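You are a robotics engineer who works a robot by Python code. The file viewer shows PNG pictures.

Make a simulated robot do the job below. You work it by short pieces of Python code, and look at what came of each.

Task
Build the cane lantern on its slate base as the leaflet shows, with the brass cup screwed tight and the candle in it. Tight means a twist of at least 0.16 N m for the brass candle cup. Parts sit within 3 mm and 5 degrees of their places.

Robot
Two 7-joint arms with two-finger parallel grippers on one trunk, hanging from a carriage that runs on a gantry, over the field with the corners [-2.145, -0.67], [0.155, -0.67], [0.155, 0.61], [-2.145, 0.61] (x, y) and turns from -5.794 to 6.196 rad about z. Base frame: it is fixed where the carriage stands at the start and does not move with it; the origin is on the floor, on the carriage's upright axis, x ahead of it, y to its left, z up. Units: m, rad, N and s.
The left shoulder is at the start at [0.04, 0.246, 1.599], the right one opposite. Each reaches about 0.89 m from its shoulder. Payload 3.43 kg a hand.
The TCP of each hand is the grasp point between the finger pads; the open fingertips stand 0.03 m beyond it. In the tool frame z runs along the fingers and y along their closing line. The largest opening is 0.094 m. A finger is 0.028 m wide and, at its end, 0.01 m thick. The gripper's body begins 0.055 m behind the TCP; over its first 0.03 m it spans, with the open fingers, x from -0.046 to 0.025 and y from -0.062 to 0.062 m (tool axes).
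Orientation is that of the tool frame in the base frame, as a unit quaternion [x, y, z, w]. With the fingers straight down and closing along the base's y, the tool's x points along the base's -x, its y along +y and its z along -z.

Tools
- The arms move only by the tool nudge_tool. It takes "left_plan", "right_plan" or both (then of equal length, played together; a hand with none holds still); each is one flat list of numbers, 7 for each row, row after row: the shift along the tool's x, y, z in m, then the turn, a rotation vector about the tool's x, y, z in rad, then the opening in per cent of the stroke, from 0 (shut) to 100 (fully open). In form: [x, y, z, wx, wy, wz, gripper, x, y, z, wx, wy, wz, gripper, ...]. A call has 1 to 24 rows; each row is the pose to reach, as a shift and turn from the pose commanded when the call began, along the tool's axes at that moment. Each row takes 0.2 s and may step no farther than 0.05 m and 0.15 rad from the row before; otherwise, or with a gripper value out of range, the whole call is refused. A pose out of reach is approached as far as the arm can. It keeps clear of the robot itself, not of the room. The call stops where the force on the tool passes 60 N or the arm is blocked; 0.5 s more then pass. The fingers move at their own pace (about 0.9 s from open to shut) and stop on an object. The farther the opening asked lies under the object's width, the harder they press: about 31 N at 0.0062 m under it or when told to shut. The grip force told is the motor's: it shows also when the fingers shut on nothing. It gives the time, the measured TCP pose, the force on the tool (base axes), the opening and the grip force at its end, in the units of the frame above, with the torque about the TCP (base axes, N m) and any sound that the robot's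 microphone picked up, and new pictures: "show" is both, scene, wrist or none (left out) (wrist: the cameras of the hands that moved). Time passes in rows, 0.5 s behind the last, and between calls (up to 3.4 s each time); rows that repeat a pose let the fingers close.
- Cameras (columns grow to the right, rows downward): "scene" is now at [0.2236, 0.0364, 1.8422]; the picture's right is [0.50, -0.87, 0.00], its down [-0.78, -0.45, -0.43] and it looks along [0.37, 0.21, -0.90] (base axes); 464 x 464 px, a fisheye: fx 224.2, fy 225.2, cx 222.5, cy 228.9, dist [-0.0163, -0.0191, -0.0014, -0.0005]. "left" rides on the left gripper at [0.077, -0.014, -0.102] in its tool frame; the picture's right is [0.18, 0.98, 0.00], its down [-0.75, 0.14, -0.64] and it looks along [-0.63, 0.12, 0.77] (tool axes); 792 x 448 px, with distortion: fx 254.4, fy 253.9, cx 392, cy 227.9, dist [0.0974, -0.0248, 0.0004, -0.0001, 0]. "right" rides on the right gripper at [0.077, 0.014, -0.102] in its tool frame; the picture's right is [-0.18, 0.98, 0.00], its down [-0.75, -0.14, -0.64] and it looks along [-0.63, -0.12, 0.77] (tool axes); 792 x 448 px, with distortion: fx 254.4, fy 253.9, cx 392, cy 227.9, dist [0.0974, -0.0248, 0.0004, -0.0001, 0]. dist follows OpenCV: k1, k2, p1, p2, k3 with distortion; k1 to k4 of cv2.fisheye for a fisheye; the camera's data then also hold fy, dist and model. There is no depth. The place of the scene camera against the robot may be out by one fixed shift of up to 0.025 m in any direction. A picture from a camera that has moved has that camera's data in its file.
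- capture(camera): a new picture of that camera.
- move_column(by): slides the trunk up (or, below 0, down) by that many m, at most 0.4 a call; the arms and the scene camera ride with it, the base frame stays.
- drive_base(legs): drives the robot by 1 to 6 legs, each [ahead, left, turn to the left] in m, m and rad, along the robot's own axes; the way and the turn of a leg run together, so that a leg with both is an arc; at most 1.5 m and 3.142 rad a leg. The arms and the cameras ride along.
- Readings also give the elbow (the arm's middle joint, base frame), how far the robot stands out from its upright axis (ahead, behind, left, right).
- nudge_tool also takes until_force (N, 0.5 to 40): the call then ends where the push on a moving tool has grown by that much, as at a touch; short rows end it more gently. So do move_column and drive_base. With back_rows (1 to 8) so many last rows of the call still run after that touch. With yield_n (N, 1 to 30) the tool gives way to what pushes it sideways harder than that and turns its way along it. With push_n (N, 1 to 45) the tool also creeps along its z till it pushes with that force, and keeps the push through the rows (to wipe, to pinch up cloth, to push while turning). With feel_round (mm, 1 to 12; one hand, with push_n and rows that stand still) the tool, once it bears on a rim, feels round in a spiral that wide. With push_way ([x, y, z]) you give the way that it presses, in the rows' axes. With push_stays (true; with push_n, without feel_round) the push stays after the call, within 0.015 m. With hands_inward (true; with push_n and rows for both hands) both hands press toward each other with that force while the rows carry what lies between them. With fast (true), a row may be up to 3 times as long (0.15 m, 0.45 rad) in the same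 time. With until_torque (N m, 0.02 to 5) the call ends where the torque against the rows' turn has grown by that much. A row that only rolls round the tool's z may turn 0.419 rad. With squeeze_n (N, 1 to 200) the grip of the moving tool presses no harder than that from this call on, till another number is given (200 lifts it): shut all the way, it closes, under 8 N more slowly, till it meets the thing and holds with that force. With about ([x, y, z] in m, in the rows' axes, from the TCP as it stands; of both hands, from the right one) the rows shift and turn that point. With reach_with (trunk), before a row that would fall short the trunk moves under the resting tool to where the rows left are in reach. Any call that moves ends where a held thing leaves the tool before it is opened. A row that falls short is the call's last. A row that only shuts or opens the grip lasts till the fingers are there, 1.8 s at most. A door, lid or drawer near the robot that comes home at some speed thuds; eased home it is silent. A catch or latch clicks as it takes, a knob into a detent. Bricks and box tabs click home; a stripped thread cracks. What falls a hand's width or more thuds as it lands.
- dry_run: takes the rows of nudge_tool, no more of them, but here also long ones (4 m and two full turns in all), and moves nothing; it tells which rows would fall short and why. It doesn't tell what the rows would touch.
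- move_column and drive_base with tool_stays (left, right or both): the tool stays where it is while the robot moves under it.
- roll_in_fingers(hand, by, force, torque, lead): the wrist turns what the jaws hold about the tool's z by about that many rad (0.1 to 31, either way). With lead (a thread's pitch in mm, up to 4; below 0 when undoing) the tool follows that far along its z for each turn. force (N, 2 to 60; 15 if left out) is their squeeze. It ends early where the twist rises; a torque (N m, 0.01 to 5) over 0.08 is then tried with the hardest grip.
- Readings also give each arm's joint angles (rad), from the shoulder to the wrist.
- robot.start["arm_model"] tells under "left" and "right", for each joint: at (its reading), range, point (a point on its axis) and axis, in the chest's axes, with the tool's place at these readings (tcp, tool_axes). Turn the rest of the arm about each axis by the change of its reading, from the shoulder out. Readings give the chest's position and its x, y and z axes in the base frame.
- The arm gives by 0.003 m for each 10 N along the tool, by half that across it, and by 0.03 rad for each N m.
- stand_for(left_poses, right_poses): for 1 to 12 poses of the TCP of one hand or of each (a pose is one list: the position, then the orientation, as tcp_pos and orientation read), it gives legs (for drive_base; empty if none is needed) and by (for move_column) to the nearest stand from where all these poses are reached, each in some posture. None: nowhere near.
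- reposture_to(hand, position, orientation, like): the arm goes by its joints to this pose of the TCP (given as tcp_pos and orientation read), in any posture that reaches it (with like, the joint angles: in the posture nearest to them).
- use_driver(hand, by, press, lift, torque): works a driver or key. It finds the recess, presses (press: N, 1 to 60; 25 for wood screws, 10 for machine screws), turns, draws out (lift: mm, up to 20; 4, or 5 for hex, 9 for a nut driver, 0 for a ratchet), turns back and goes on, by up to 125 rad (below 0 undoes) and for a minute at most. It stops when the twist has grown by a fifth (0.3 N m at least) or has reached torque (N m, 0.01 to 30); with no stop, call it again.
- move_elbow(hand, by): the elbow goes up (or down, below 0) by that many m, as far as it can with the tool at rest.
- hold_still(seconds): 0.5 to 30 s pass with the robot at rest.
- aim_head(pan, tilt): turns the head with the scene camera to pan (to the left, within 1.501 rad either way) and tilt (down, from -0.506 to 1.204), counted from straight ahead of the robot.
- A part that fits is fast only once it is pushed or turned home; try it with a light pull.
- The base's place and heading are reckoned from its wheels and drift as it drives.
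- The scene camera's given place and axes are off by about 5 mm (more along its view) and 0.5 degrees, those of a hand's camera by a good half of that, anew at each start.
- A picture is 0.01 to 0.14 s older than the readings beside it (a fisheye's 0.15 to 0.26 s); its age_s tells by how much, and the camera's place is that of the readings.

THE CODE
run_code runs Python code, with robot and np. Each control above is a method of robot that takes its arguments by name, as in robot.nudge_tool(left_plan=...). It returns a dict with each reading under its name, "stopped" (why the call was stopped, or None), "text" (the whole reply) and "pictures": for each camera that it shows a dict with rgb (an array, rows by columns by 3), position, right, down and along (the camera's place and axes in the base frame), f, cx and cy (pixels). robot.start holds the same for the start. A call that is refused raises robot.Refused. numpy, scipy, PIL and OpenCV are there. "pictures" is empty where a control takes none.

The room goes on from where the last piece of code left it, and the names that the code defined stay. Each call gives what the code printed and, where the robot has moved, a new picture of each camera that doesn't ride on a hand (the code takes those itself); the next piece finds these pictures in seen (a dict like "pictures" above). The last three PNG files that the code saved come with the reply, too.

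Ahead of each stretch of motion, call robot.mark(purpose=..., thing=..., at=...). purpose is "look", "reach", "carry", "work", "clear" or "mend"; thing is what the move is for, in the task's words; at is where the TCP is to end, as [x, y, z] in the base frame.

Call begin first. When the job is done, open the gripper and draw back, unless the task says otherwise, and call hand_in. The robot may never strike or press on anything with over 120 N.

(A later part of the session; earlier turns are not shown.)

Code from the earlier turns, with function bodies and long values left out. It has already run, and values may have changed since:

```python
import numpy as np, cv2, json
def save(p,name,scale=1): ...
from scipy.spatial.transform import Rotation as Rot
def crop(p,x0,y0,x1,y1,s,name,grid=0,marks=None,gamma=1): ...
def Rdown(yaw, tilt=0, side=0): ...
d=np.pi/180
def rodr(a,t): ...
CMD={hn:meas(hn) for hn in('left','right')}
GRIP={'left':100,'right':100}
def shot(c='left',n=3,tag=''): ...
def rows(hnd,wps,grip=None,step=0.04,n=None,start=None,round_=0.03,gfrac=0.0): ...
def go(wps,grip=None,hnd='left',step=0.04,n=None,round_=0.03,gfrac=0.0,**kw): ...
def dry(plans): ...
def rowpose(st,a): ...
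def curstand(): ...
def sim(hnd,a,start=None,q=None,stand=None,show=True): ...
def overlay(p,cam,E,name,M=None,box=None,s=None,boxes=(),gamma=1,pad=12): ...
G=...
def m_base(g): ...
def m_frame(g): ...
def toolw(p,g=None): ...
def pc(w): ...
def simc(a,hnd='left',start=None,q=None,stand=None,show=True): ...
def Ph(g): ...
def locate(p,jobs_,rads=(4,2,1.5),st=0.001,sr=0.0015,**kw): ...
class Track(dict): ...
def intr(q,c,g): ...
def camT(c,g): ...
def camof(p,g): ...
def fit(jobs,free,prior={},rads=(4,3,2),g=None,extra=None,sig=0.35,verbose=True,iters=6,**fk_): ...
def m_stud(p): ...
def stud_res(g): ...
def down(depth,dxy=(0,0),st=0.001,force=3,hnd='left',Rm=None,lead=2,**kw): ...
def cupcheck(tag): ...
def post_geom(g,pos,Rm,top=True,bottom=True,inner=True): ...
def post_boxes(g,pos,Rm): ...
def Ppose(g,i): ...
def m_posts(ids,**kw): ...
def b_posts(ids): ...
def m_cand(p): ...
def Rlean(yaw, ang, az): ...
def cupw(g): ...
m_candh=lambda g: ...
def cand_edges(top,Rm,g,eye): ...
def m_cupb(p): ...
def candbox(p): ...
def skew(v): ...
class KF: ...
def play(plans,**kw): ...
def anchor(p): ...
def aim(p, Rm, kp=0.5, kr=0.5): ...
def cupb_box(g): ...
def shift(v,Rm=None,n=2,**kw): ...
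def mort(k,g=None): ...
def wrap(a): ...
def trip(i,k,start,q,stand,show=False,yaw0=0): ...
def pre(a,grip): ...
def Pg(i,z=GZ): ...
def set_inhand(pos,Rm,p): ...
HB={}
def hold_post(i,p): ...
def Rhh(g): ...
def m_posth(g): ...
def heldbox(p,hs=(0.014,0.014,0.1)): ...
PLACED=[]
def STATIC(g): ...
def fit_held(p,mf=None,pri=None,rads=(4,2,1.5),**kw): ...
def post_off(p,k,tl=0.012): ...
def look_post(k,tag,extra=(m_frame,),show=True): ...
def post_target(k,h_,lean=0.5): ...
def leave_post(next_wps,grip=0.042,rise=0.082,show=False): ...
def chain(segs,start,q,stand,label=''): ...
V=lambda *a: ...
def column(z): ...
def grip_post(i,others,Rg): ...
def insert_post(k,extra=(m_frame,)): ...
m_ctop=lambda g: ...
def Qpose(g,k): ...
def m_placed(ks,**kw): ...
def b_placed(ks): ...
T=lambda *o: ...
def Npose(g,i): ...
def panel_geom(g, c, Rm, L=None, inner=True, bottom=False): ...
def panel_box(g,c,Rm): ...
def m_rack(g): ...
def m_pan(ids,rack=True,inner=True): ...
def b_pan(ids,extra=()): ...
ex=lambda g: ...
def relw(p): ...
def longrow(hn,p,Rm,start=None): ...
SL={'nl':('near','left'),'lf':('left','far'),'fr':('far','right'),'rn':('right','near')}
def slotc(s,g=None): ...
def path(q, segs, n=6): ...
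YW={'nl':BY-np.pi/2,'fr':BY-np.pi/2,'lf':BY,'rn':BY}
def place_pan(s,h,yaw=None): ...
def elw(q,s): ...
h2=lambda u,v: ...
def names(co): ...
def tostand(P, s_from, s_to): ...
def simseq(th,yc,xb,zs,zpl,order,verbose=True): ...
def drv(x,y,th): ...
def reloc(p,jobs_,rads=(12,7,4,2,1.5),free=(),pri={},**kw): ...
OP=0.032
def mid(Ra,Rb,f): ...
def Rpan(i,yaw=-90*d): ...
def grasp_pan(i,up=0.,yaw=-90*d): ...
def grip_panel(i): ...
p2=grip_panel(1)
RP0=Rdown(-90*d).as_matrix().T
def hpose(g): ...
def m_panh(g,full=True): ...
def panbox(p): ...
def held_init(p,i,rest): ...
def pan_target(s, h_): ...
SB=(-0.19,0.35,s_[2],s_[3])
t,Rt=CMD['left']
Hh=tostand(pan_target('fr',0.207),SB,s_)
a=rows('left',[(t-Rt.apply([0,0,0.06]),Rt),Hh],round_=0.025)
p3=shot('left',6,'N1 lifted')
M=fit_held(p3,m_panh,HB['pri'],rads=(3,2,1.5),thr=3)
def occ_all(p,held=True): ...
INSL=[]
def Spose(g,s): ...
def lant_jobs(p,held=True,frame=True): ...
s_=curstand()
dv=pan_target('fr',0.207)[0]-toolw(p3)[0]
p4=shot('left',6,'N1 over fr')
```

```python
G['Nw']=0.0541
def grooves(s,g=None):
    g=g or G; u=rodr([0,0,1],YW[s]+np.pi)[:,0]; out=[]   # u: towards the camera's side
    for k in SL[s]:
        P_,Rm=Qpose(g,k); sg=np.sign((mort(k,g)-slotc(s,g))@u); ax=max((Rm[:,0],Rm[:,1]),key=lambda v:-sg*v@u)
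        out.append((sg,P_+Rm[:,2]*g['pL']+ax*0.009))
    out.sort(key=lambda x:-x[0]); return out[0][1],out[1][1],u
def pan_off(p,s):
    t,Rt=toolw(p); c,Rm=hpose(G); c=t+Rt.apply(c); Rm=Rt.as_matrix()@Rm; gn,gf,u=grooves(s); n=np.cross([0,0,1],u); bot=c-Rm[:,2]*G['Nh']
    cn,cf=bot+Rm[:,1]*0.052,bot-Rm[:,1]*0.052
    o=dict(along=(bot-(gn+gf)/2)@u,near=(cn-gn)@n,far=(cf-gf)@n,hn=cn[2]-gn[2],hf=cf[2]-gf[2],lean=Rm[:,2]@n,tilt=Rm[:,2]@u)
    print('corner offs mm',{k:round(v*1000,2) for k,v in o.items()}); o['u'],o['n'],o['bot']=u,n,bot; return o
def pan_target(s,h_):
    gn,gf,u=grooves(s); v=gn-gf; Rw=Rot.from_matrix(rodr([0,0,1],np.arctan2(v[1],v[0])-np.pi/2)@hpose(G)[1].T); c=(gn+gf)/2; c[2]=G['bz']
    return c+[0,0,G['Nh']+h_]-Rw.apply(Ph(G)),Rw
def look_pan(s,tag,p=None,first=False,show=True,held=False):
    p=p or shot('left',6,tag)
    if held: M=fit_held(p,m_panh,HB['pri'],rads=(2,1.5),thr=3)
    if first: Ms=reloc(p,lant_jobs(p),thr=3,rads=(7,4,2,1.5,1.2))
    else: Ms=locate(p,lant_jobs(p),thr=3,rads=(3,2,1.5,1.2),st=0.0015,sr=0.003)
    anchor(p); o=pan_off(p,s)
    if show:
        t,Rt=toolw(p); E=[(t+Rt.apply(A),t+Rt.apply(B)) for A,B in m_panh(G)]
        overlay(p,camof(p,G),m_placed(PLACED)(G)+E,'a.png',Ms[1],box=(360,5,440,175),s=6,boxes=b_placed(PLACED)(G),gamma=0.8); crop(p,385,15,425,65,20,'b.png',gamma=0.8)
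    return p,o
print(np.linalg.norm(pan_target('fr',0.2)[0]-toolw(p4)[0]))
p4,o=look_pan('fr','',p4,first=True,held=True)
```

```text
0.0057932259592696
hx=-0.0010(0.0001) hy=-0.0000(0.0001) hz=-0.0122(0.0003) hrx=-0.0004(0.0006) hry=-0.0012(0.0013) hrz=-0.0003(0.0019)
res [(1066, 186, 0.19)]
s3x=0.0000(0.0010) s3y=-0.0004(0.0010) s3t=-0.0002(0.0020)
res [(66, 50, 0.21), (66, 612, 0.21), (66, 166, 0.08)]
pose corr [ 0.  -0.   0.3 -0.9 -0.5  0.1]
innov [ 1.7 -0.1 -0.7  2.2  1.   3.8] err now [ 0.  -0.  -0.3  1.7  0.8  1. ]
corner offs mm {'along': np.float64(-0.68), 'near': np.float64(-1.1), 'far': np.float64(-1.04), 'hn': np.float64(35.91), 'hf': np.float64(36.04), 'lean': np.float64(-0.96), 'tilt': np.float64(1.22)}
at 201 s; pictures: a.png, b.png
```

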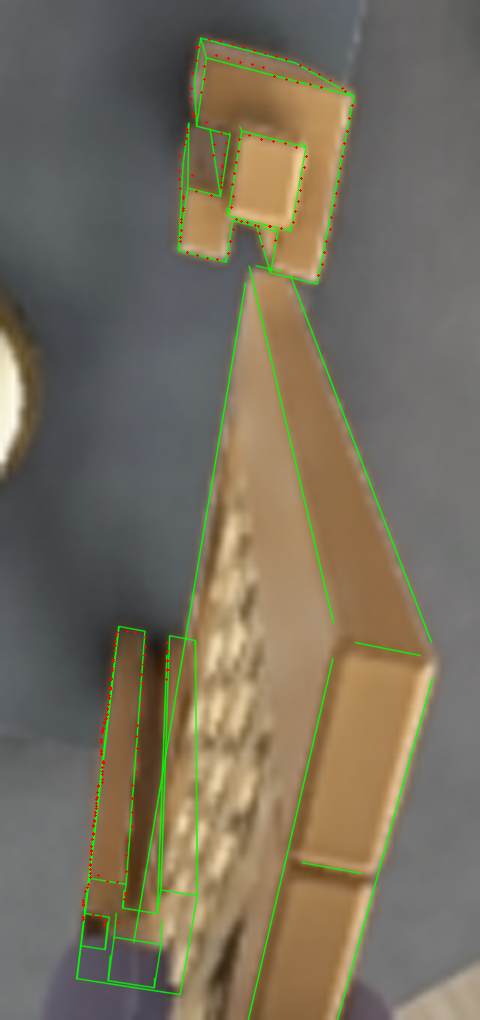

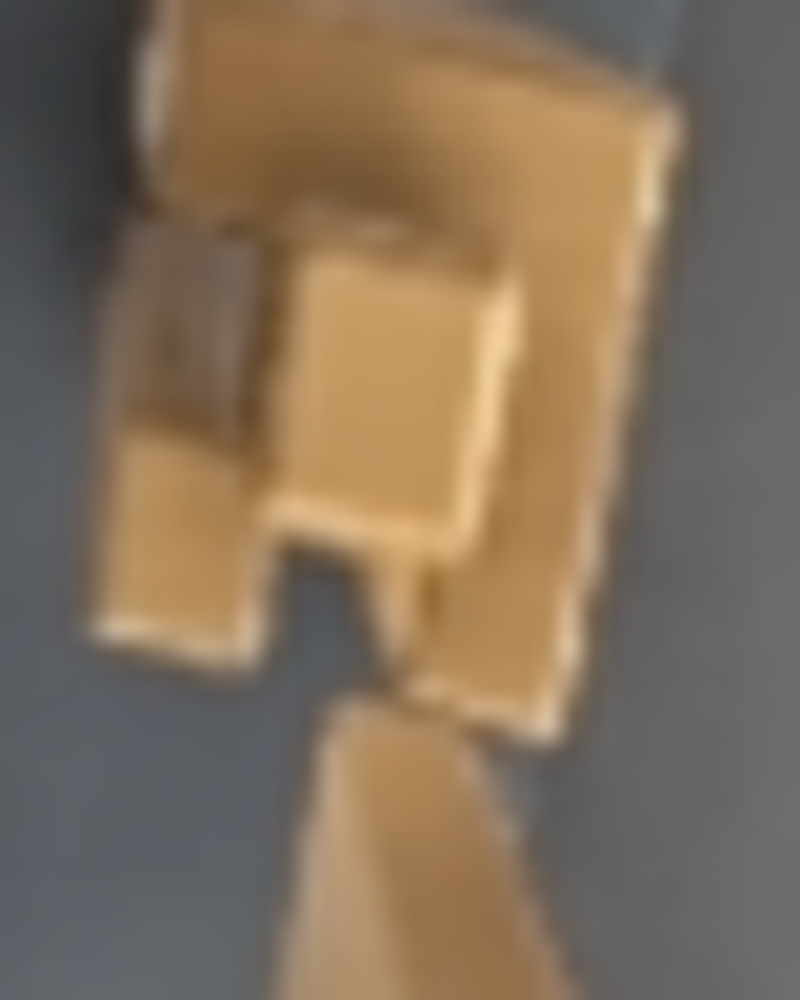

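```python
def pan_approach(s,h_=0.004,k=0.6):
    r=go([aim(*pan_target(s,G['pL']+h_),k,k)],step=0.008,until_force=4)
    return look_pan(s,'at '+s)
p5,o=pan_approach('fr')
```

```text
t 203.3 stopped None tcp [0.4705 0.2241 1.1768] yaw -133.48 z [-0.0026  0.001  -1.    ] F [-0.6, -0.1, -0.2] M [-0.01, -0.01, 0.02] open 0.009 30.9 q [ 0.75  1.69 -1.37  1.7  -0.96  0.02  0.61]
res [(67, 50, 0.22), (67, 655, 0.21), (67, 170, 0.09)]
pose corr [-1.2  0.2  0.9 -1.9 -0.7  0.2]
innov [-0.6  0.8  0.8  1.   1.8 -0.3] err now [-0.3  0.4  0.5  0.8  1.5 -0.2]
corner offs mm {'along': np.float64(0.04), 'near': np.float64(1.11), 'far': np.float64(1.2), 'hn': np.float64(4.89), 'hf': np.float64(4.99), 'lean': np.float64(-1.02), 'tilt': np.float64(0.91)}
at 203 s; pictures: scene, a.png, b.png
```

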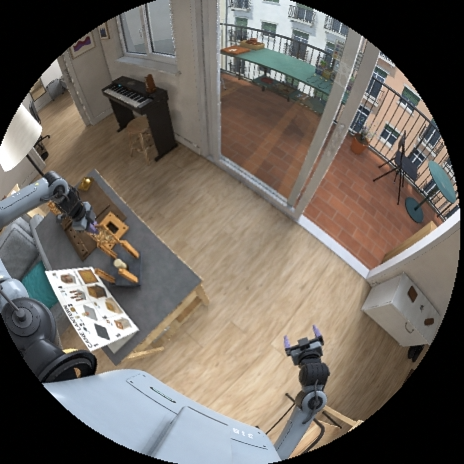

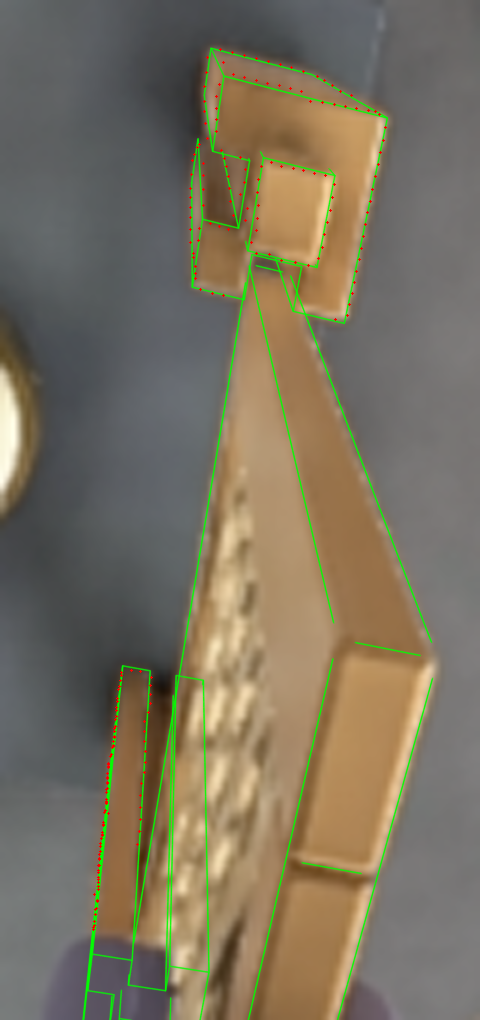

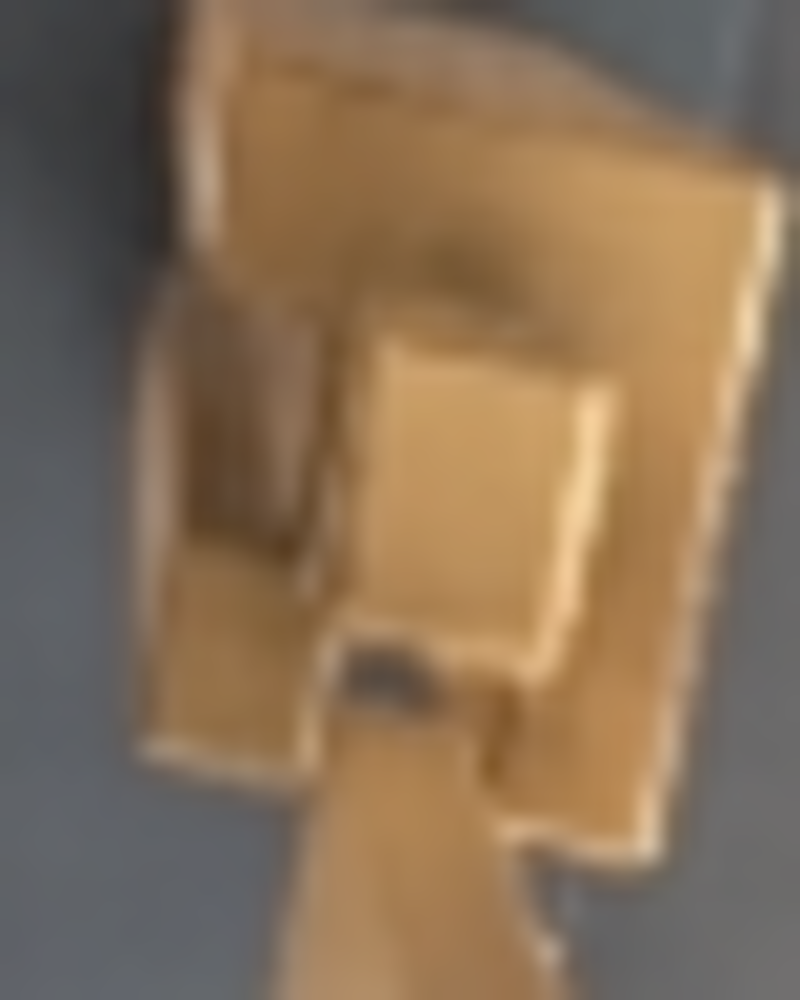

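```python
def pan_enter(s,o,k=0.9,inside=0.006):
    dxy=-k*(o['along']*o['u']+(o['near']+o['far'])/2*o['n'])
    dyaw=-(o['near']-o['far'])/0.104*0.8
    Rm=Rot.from_euler('z',dyaw)*CMD['left'][1] if abs(dyaw)>0.003 else None
    r=down((o['hn']+o['hf'])/2+inside,dxy[:2],st=0.001,force=3,lead=1,Rm=Rm)
    return (r,)+look_pan(s,'in '+s)
r,p6,o=pan_enter('fr',o)
```

```text
t 205.8 stopped None tcp [0.473  0.2229 1.1645] yaw -133.48 z [-0.0026  0.001  -1.    ] F [0.3, -0.4, -0.2] M [-0.01, 0.0, 0.03] open 0.009 31.2 q [ 0.74  1.67 -1.38  1.67 -0.93  0.02  0.6 ]
res [(68, 50, 0.27), (68, 690, 0.24), (68, 172, 0.09)]
pose corr [-1.5  1.2 -0.5 -2.3 -1.6  1.1]
innov [-0.2 -0.  -0.5  0.3 -0.3  0.5] err now [-0.1 -0.  -0.4  0.3 -0.2  0.3]
corner offs mm {'along': np.float64(-0.15), 'near': np.float64(-0.5), 'far': np.float64(-0.48), 'hn': np.float64(-7.02), 'hf': np.float64(-7.01), 'lean': np.float64(0.57), 'tilt': np.float64(0.1)}
at 206 s; pictures: scene, a.png, b.png
```

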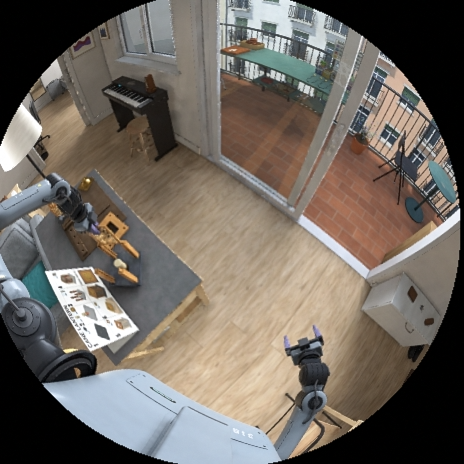

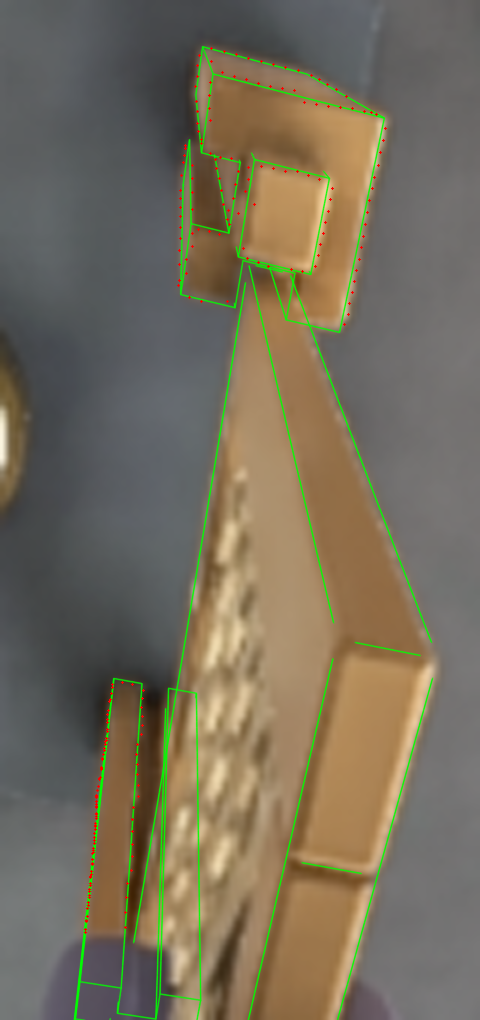

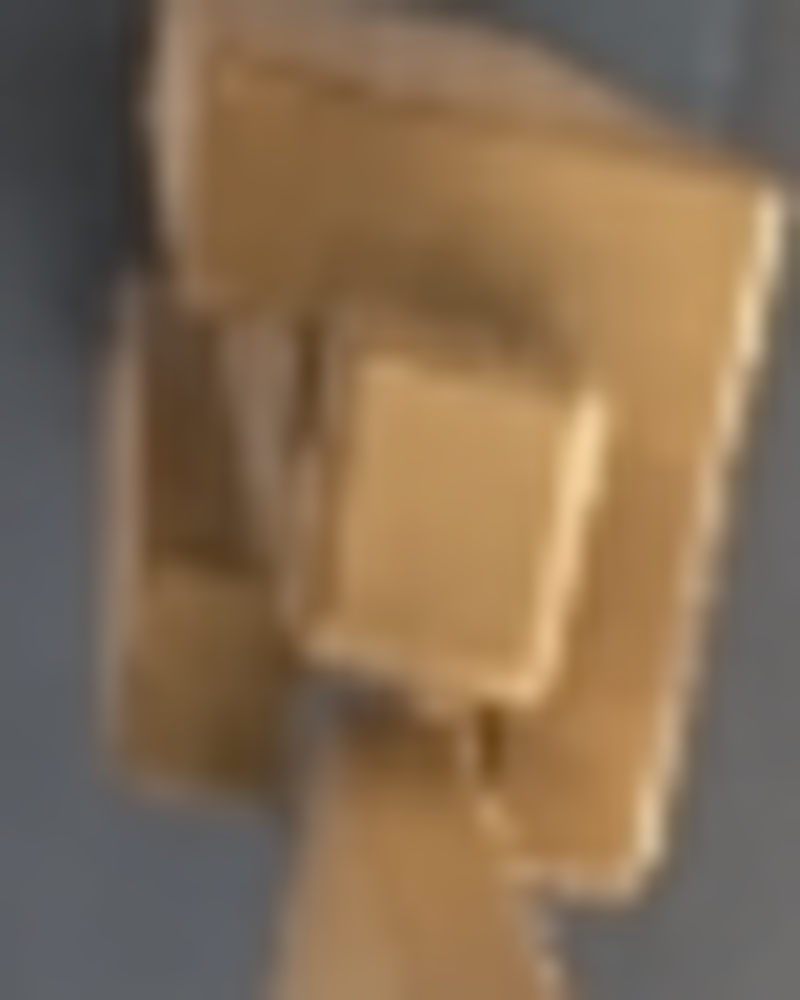

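```python
def pan_slide(s,o,over=0.005,slow=0.003):
    p0,R0_=CMD['left']; H=o['bot'][2]-G['bz']; dxy=-0.7*(o['along']*o['u']+(o['near']+o['far'])/2*o['n'])
    zs=list(np.linspace(0,H-slow,17)[1:])+list(np.linspace(H-slow,H+over,9)[1:])
    a=np.array([np.r_[R0_.inv().apply([dxy[0],dxy[1],-z_]),0,0,0,GRIP['left']] for z_ in zs])
    if 'every row' not in dry({'left':a})['text']: raise RuntimeError('dry')
    r=play({'left':a},until_force=5); p,o=look_pan(s,'down '+s,held=True); print('bottom above base mm',(o['bot'][2]-G['bz'])*1000); return r,p,o
r,p7,o=pan_slide('fr',o); save(p7,'c.png',2)
```

```text
every row is in reach
stopped in row 23 (left hand): the force on the tool changed by as much as was asked; the commanded pose now lies on the row's line, as far along as the tool got
t 214.1 stopped stopped in row 23 (left hand): the force on the tool changed by as much as was asked; the commanded pose now lies on the row's line, as far along as the tool got tcp [0.4721 0.2228 1.0007] yaw -133.48 z [-0.0016  0.0037 -1.    ] F [-0.3, 0.3, 0.6] M [0.03, 0.01, 0.0] open 0.009 31.3 q [ 0.55  1.31 -1.48  1.24 -0.64  0.04  0.53]
hx=-0.0011(0.0001) hy=0.0002(0.0001) hz=-0.0121(0.0004) hrx=0.0037(0.0008) hry=-0.0014(0.0021) hrz=-0.0072(0.0023)
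res [(1069, 131, 0.31)]
res [(69, 50, 0.26), (69, 799, 0.35), (69, 193, 0.09)]
pose corr [-0.7 -0.3 -0.4 -1.   0.   0.3]
innov [ 1.  -0.2  1.   1.1  3.3  0.6] err now [ 0.7 -0.1  0.3  0.9  2.9  0.5]
corner offs mm {'along': np.float64(0.27), 'near': np.float64(0.2), 'far': np.float64(-0.52), 'hn': np.float64(-169.64), 'hf': np.float64(-169.42), 'lean': np.float64(-6.66), 'tilt': np.float64(2.17)}
bottom above base mm 0.5053670949947131
at 214 s; pictures: scene, a.png, b.png, c.png
```

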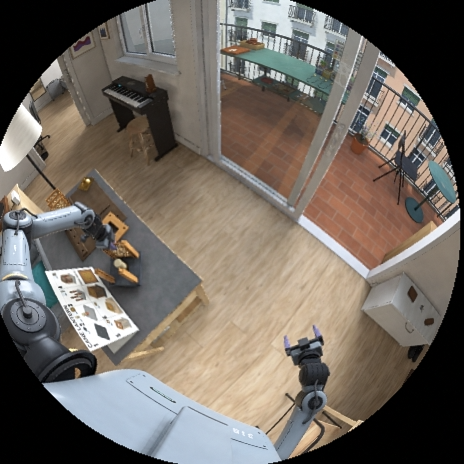

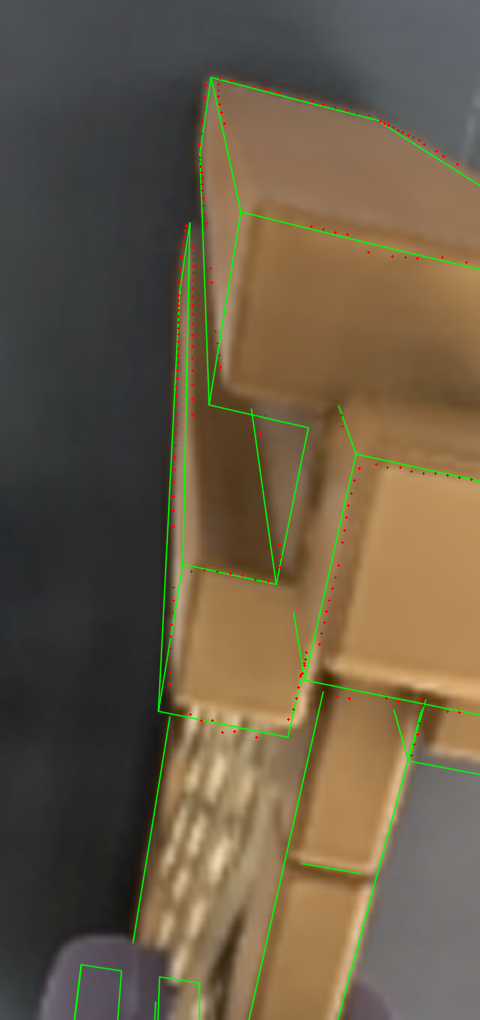

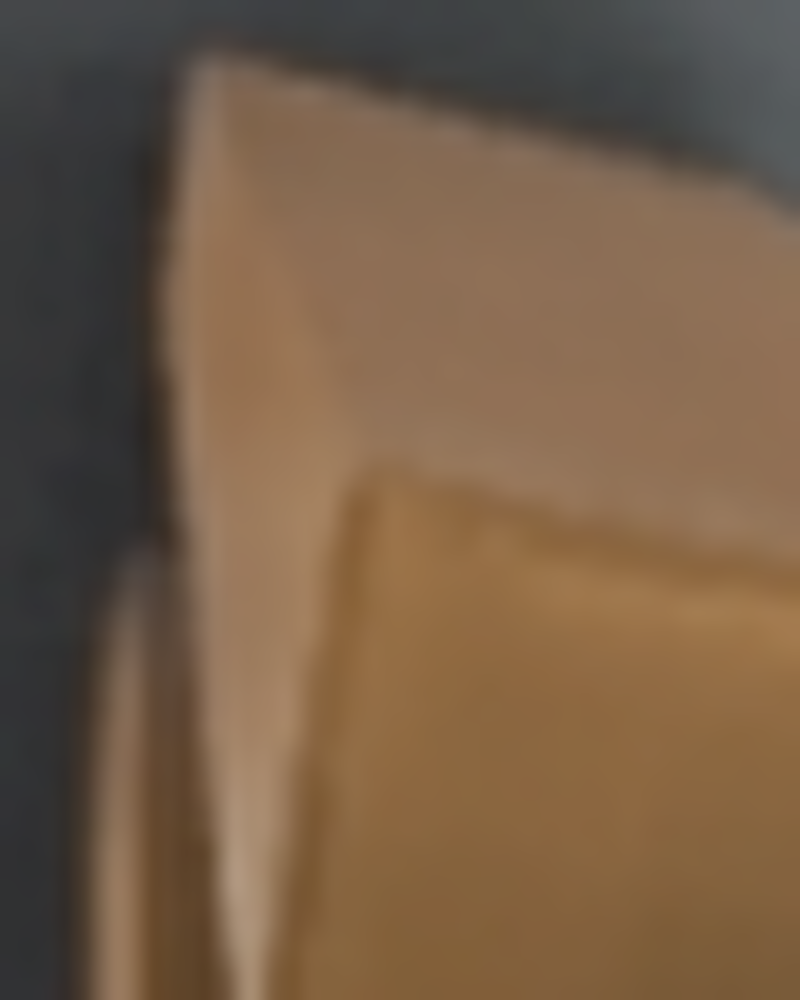

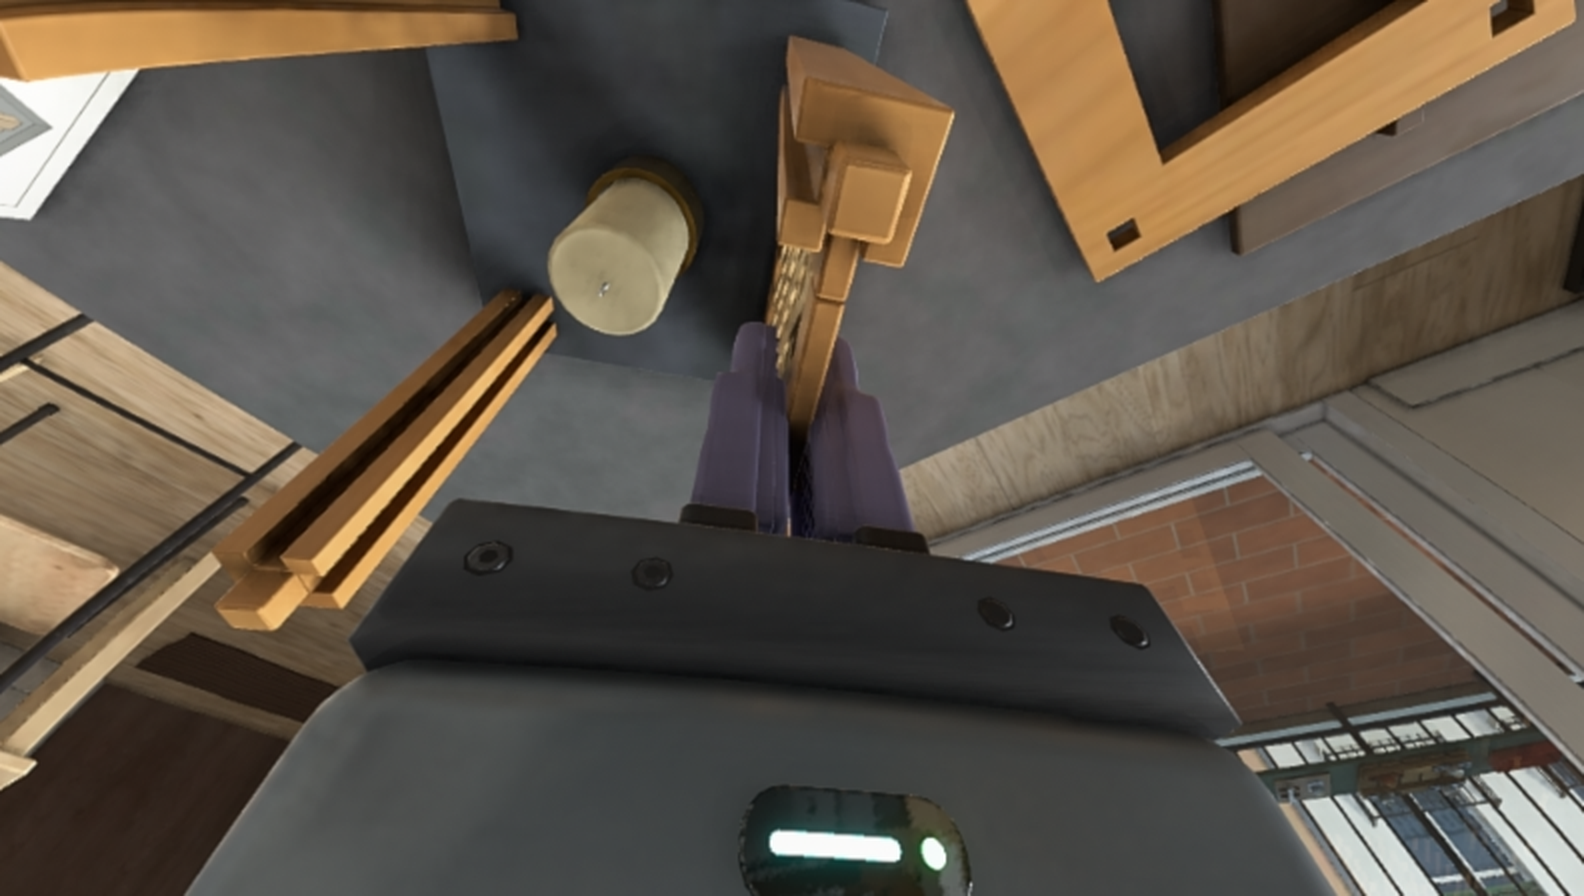

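```python
def leave_to(P,stand,thing='cane panel',rise=0.085,op=OP,op2=OP,extra=[]):
    t,Rt=CMD['left']; s_=curstand(); Hh=tostand(P,stand,s_)
    a=rows('left',[(t+[0,0,rise],Rt)]+extra+[Hh],grip=pc(op2),round_=0.02); a[:3,6]=pc(op); Q=simc(a,show=False); print(len(a),Q[-1].round(2),'J4min',Q[:,3].min().round(2),Hh[0].round(3))
    if 'every row' not in dry({'left':a})['text']: raise RuntimeError('dry')
    robot.mark(purpose='clear',thing=thing,at=[float(x) for x in t+[0,0,rise]])
    play({'left':np.array([[0,0,0,0,0,0,pc(op)]])})
    return a
INSL.append('fr')
S2=(0.153,0.35,-78*d,1.48)
a=leave_to(grasp_pan(2,0.065),S2)
print(np.array([rowpose(CMD['left'],r_)[0] for r_ in a]).round(3))
robot.mark(purpose='reach',thing='cane panel',at=[float(x) for x in grasp_pan(2)[0]])
play({'left':a}); p8=shot('left',4,'leaving fr'); save(p8,'a.png',2)
```

```text
9 [ 0.58  1.64 -1.5   1.03 -0.74  0.46  0.97] J4min 1.03 [0.637 0.37  1.162]
every row is in reach
t 214.8 stopped None tcp [0.4724 0.2237 1.0022] yaw -133.48 z [-0.0016  0.0037 -1.    ] F [1.3, -0.5, -0.1] M [0.03, 0.02, -0.01] open 0.0325 0.1 q [ 0.55  1.31 -1.48  1.24 -0.64  0.04  0.53]
[[0.471 0.223 1.022]
 [0.471 0.223 1.061]
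 [0.483 0.234 1.092]
 [0.511 0.259 1.105]
 [0.539 0.283 1.118]
 [0.567 0.308 1.13 ]
 [0.595 0.333 1.143]
 [0.623 0.358 1.156]
 [0.637 0.37  1.162]]
t 217.1 stopped None tcp [0.6389 0.3709 1.1631] yaw -89.35 z [ 0.0156 -0.0013 -0.9999] F [0.8, -0.7, 0.3] M [0.01, 0.0, -0.01] open 0.0325 0.1 q [ 0.52  1.64 -1.46  1.02 -0.72  0.48  0.97]
at 217 s; pictures: scene, a.png
```

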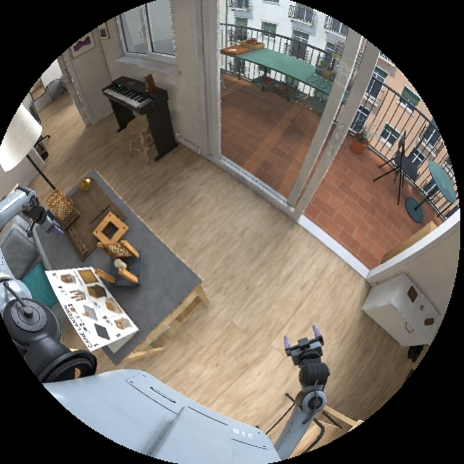

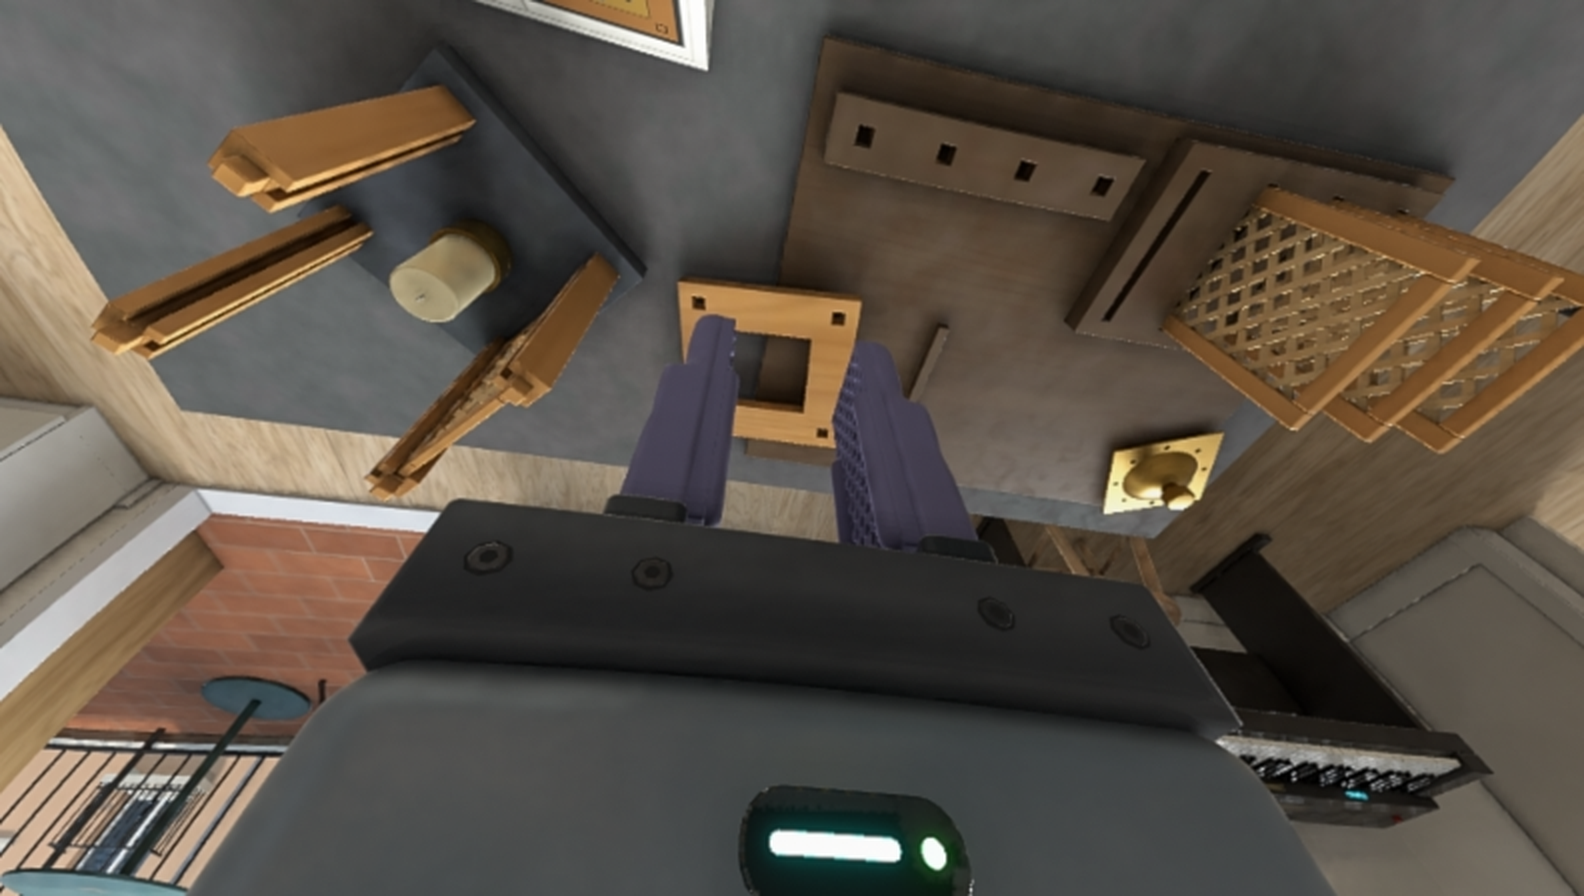

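```python
r=drv(*S2[:3]); r=column(S2[3]); p9=shot('left',5,'over N2')
REST=[2,3,4]
Ms=reloc(p9,[(m_pan(REST),b_pan(REST)),m_frame],thr=3,rads=(9,6,4,2,1.5)); anchor(p9)
print(toolw(p9)[0],grasp_pan(2,0.065)[0]); overlay(p9,camof(p9,G),m_pan(REST)(G),'a.png',Ms[0],boxes=b_pan(REST)(G),gamma=0.8)
```

```text
leg [ 0.0754  0.336  -0.0102]
trunk travel left (down, up): [-0.749, 0.032]
robot x, y, heading: [0.1443, 0.3443, -1.36]
stand [ 0.1462  0.3447 -1.3577  1.5954] -77.78999605192385
t 219.5 stopped None tcp [0.9747 0.3584 1.1625] yaw -89.92 z [ 0.0155 -0.0014 -0.9999] F [0.1, 0.1, -0.8] M [0.01, -0.03, -0.04] open 0.0325 0.1 q [ 0.52  1.64 -1.46  1.03 -0.72  0.47  0.97]
cmd-meas [-0.0002 -0.0008 -0.    ]
['trunk travel left (down, up): [-0.632, 0.149]'] None
t 221.5 stopped None tcp [0.9743 0.3585 1.0467] yaw -89.92 z [ 0.0155 -0.0014 -0.9999] F [-0.3, 0.5, -0.6] M [0.01, 0.0, -0.02] open 0.0325 0.1 q [ 0.51  1.64 -1.45  1.03 -0.72  0.48  0.98]
s4x=-0.0000(0.0010) s4y=-0.0001(0.0014) s4t=-0.0015(0.0020)
res [(71, 821, 0.33), (71, 363, 0.11)]
pose corr [-0.   0.   0.5  0.9  1.6 -0. ]
innov [-1.   1.   0.3 -1.   3.7 -2.6] err now [-0.   0.   0.1 -0.7  2.5 -0.7]
[0.9734 0.3587 1.0458] [0.9813 0.3599 1.0471]
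at 222 s; pictures: scene, a.png
```

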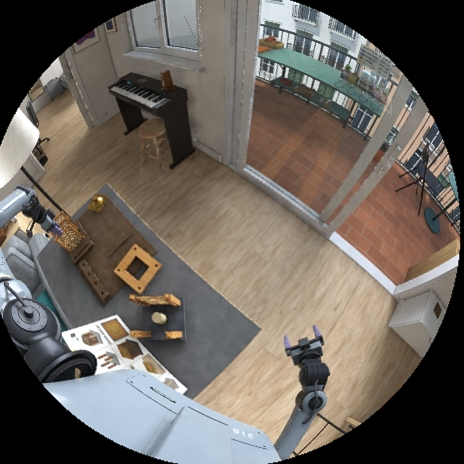

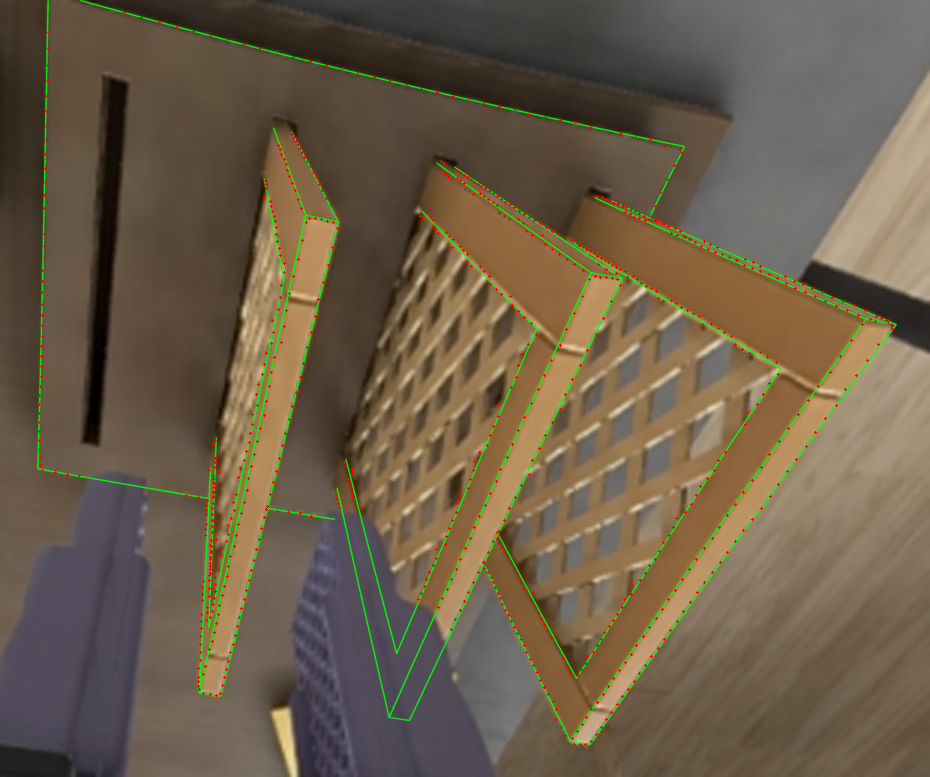

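```python
p10=grip_panel(2); held_init(p10,2,[3,4])
```

```text
every row is in reach
t 223.6 stopped None tcp [0.9831 0.3609 0.9816] yaw -89.92 z [ 0.0141 -0.0028 -0.9999] F [0.1, -0.7, 0.6] M [0.02, -0.02, 0.02] open 0.0095 31.1 q [ 0.45  1.44 -1.49  0.76 -0.64  0.55  0.97]
res [(72, 505, 0.43), (72, 311, 0.12)]
pose corr [-1.4 -0.2 -0.1  1.6  0.8 -1.1]
innov [-0.4  0.3 -0.6 -0.6  5.7  0.3] err now [-0.2  0.2 -0.3 -0.5  4.2  0.1]
in hand from rack [ -0.3  -1.1 -13.7] [-15.9   1.8  -2.5]
hx=-0.0003(0.0001) hy=0.0001(0.0001) hz=-0.0137(0.0003) hrx=-0.0018(0.0022) hry=0.0047(0.0026) hrz=-0.0015(0.0026)
res [(1072, 129, 0.18)]
at 224 s; pictures: scene, a.png
```

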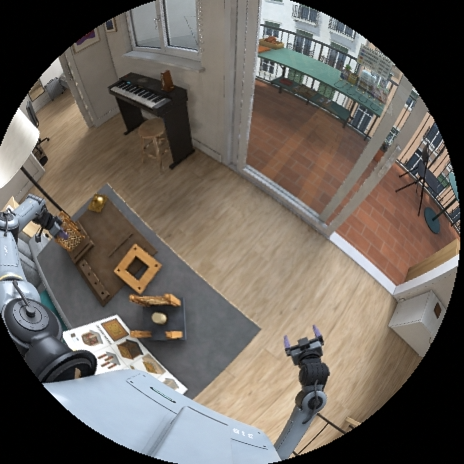

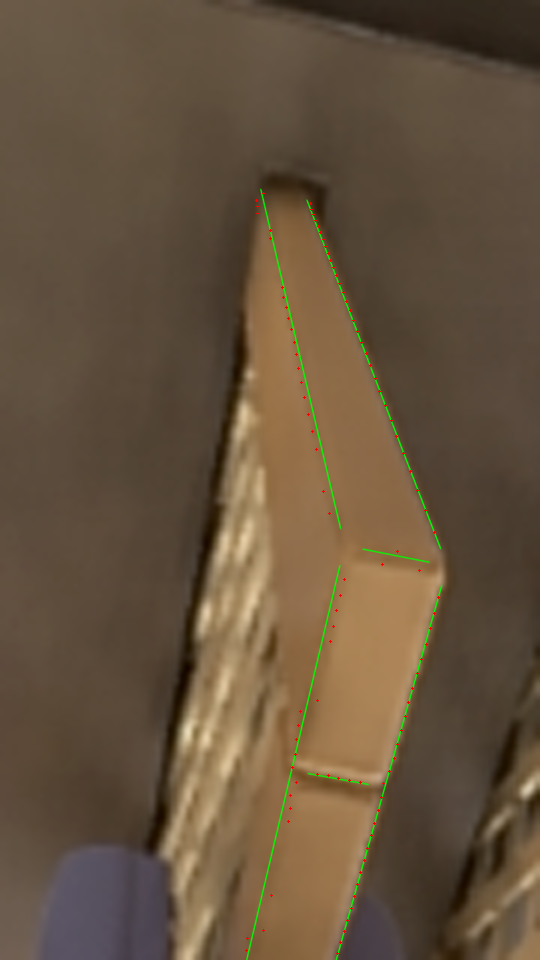

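```python
def carry_panel(s,xb=-0.19,zc=1.596,yb=None,mids=None):
    robot.mark(purpose='carry',thing='cane panel',at=[float(x) for x in pan_target(s,0.0)[0]])
    s_=curstand(); SB=(xb,s_[1] if yb is None else yb,s_[2],zc); Sm=(s_[0],s_[1],s_[2],zc)
    P0=tostand(CMD['left'],s_,Sm); Hh=tostand(pan_target(s,0.205),SB,Sm)
    a=rows('left',(mids or [])+[Hh],start=P0); Q=sim('left',a,P0,None,Sm,False); print(len(a),Q[-1].round(2),'J4min',Q[:,3].min().round(2))
    if 'every row' not in dry({'left':a})['text']: raise RuntimeError('dry')
    column(zc)
    a=rows('left',(mids or [])+[Hh]); play({'left':a}); p=shot('left',6,'lifted')
    M=fit_held(p,m_panh,HB['pri'],rads=(3,2,1.5),thr=3); overlay(p,camT('left',G),m_panh(G),'c.png',M,box=(360,20,450,180),s=6,gamma=0.8)
    Ms=locate(p,lant_jobs(p),thr=3,rads=(5,3,2,1.5),st=0.0015,sr=0.003); anchor(p); return p
def step_back(s,p):
    s_=curstand(); dv=pan_target(s,0.205)[0]-toolw(p)[0]; print(dv)
    assert abs(dv[2])<0.008
    r=drv(s_[0]+dv[0],s_[1]+dv[1],s_[2]); return look_pan(s,'over '+s,first=True,held=True)
p11=carry_panel('rn'); p12,o=step_back('rn',p11)
```

```text
9 [ 0.62  1.81 -1.25  2.05 -0.93 -0.1   2.42] J4min 0.93
every row is in reach
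['trunk travel left (down, up): [-0.749, 0.032]'] None
t 225.6 stopped None tcp [0.9829 0.3614 1.0968] yaw -89.92 z [ 0.0155 -0.0014 -0.9999] F [-0.2, 0.3, 0.3] M [0.03, 0.01, 0.02] open 0.0095 31.0 q [ 0.46  1.44 -1.5   0.77 -0.64  0.55  0.97]
t 227.9 stopped None tcp [0.7202 0.219  1.2048] yaw -43.69 z [ 0.0041 -0.0059 -1.    ] F [0.1, 0.1, -0.3] M [-0.02, -0.02, 0.01] open 0.0095 31.5 q [ 0.61  1.81 -1.23  2.05 -0.94 -0.09  2.42]
hx=-0.0003(0.0001) hy=-0.0001(0.0001) hz=-0.0137(0.0003) hrx=-0.0000(0.0006) hry=0.0020(0.0012) hrz=0.0036(0.0018)
res [(1073, 164, 0.1)]
res [(73, 244, 0.15)]
pose corr [0.2 0.  0.8 0.2 0.8 0.1]
innov [ 0.5 -0.6 -0.8 -1.2  0.2 -0.7] err now [ 0.2 -0.2 -0.3 -0.9  0.2 -1.5]
[-0.3365  0.0008  0.0007]
leg [-0.0719 -0.3287  0.    ]
trunk travel left (down, up): [-0.746, 0.035]
robot x, y, heading: [-0.194, 0.3477, -1.355]
stand [-0.1972  0.345  -1.3577  1.5933] -77.78999605192385
t 230.0 stopped None tcp [0.3769 0.2192 1.2037] yaw -43.69 z [ 0.0022 -0.0052 -1.    ] F [-1.5, -0.6, -0.6] M [-0.01, -0.01, 0.0] open 0.0095 31.3 q [ 0.61  1.81 -1.23  2.05 -0.94 -0.09  2.42]
cmd-meas [-0.0012  0.0004  0.0001]
hx=-0.0003(0.0001) hy=-0.0001(0.0001) hz=-0.0137(0.0003) hrx=0.0007(0.0006) hry=0.0018(0.0012) hrz=0.0024(0.0018)
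res [(1074, 177, 0.12)]
s5x=-0.0020(0.0010) s5y=-0.0003(0.0010) s5t=-0.0003(0.0020)
res [(74, 84, 0.14), (74, 594, 0.29), (74, 107, 0.11)]
pose corr [-0.  -0.  -0.4 -0.2 -3.4  0. ]
innov [-0.2  0.2 -1.4  0.  -3.9 -3.7] err now [-0.   0.  -0.5 -0.  -2.6 -0.9]
corner offs mm {'along': np.float64(4.46), 'near': np.float64(5.56), 'far': np.float64(6.27), 'hn': np.float64(32.04), 'hf': np.float64(32.65), 'lean': np.float64(0.1), 'tilt': np.float64(5.86)}
at 230 s; pictures: scene, c.png, a.png, b.png
```

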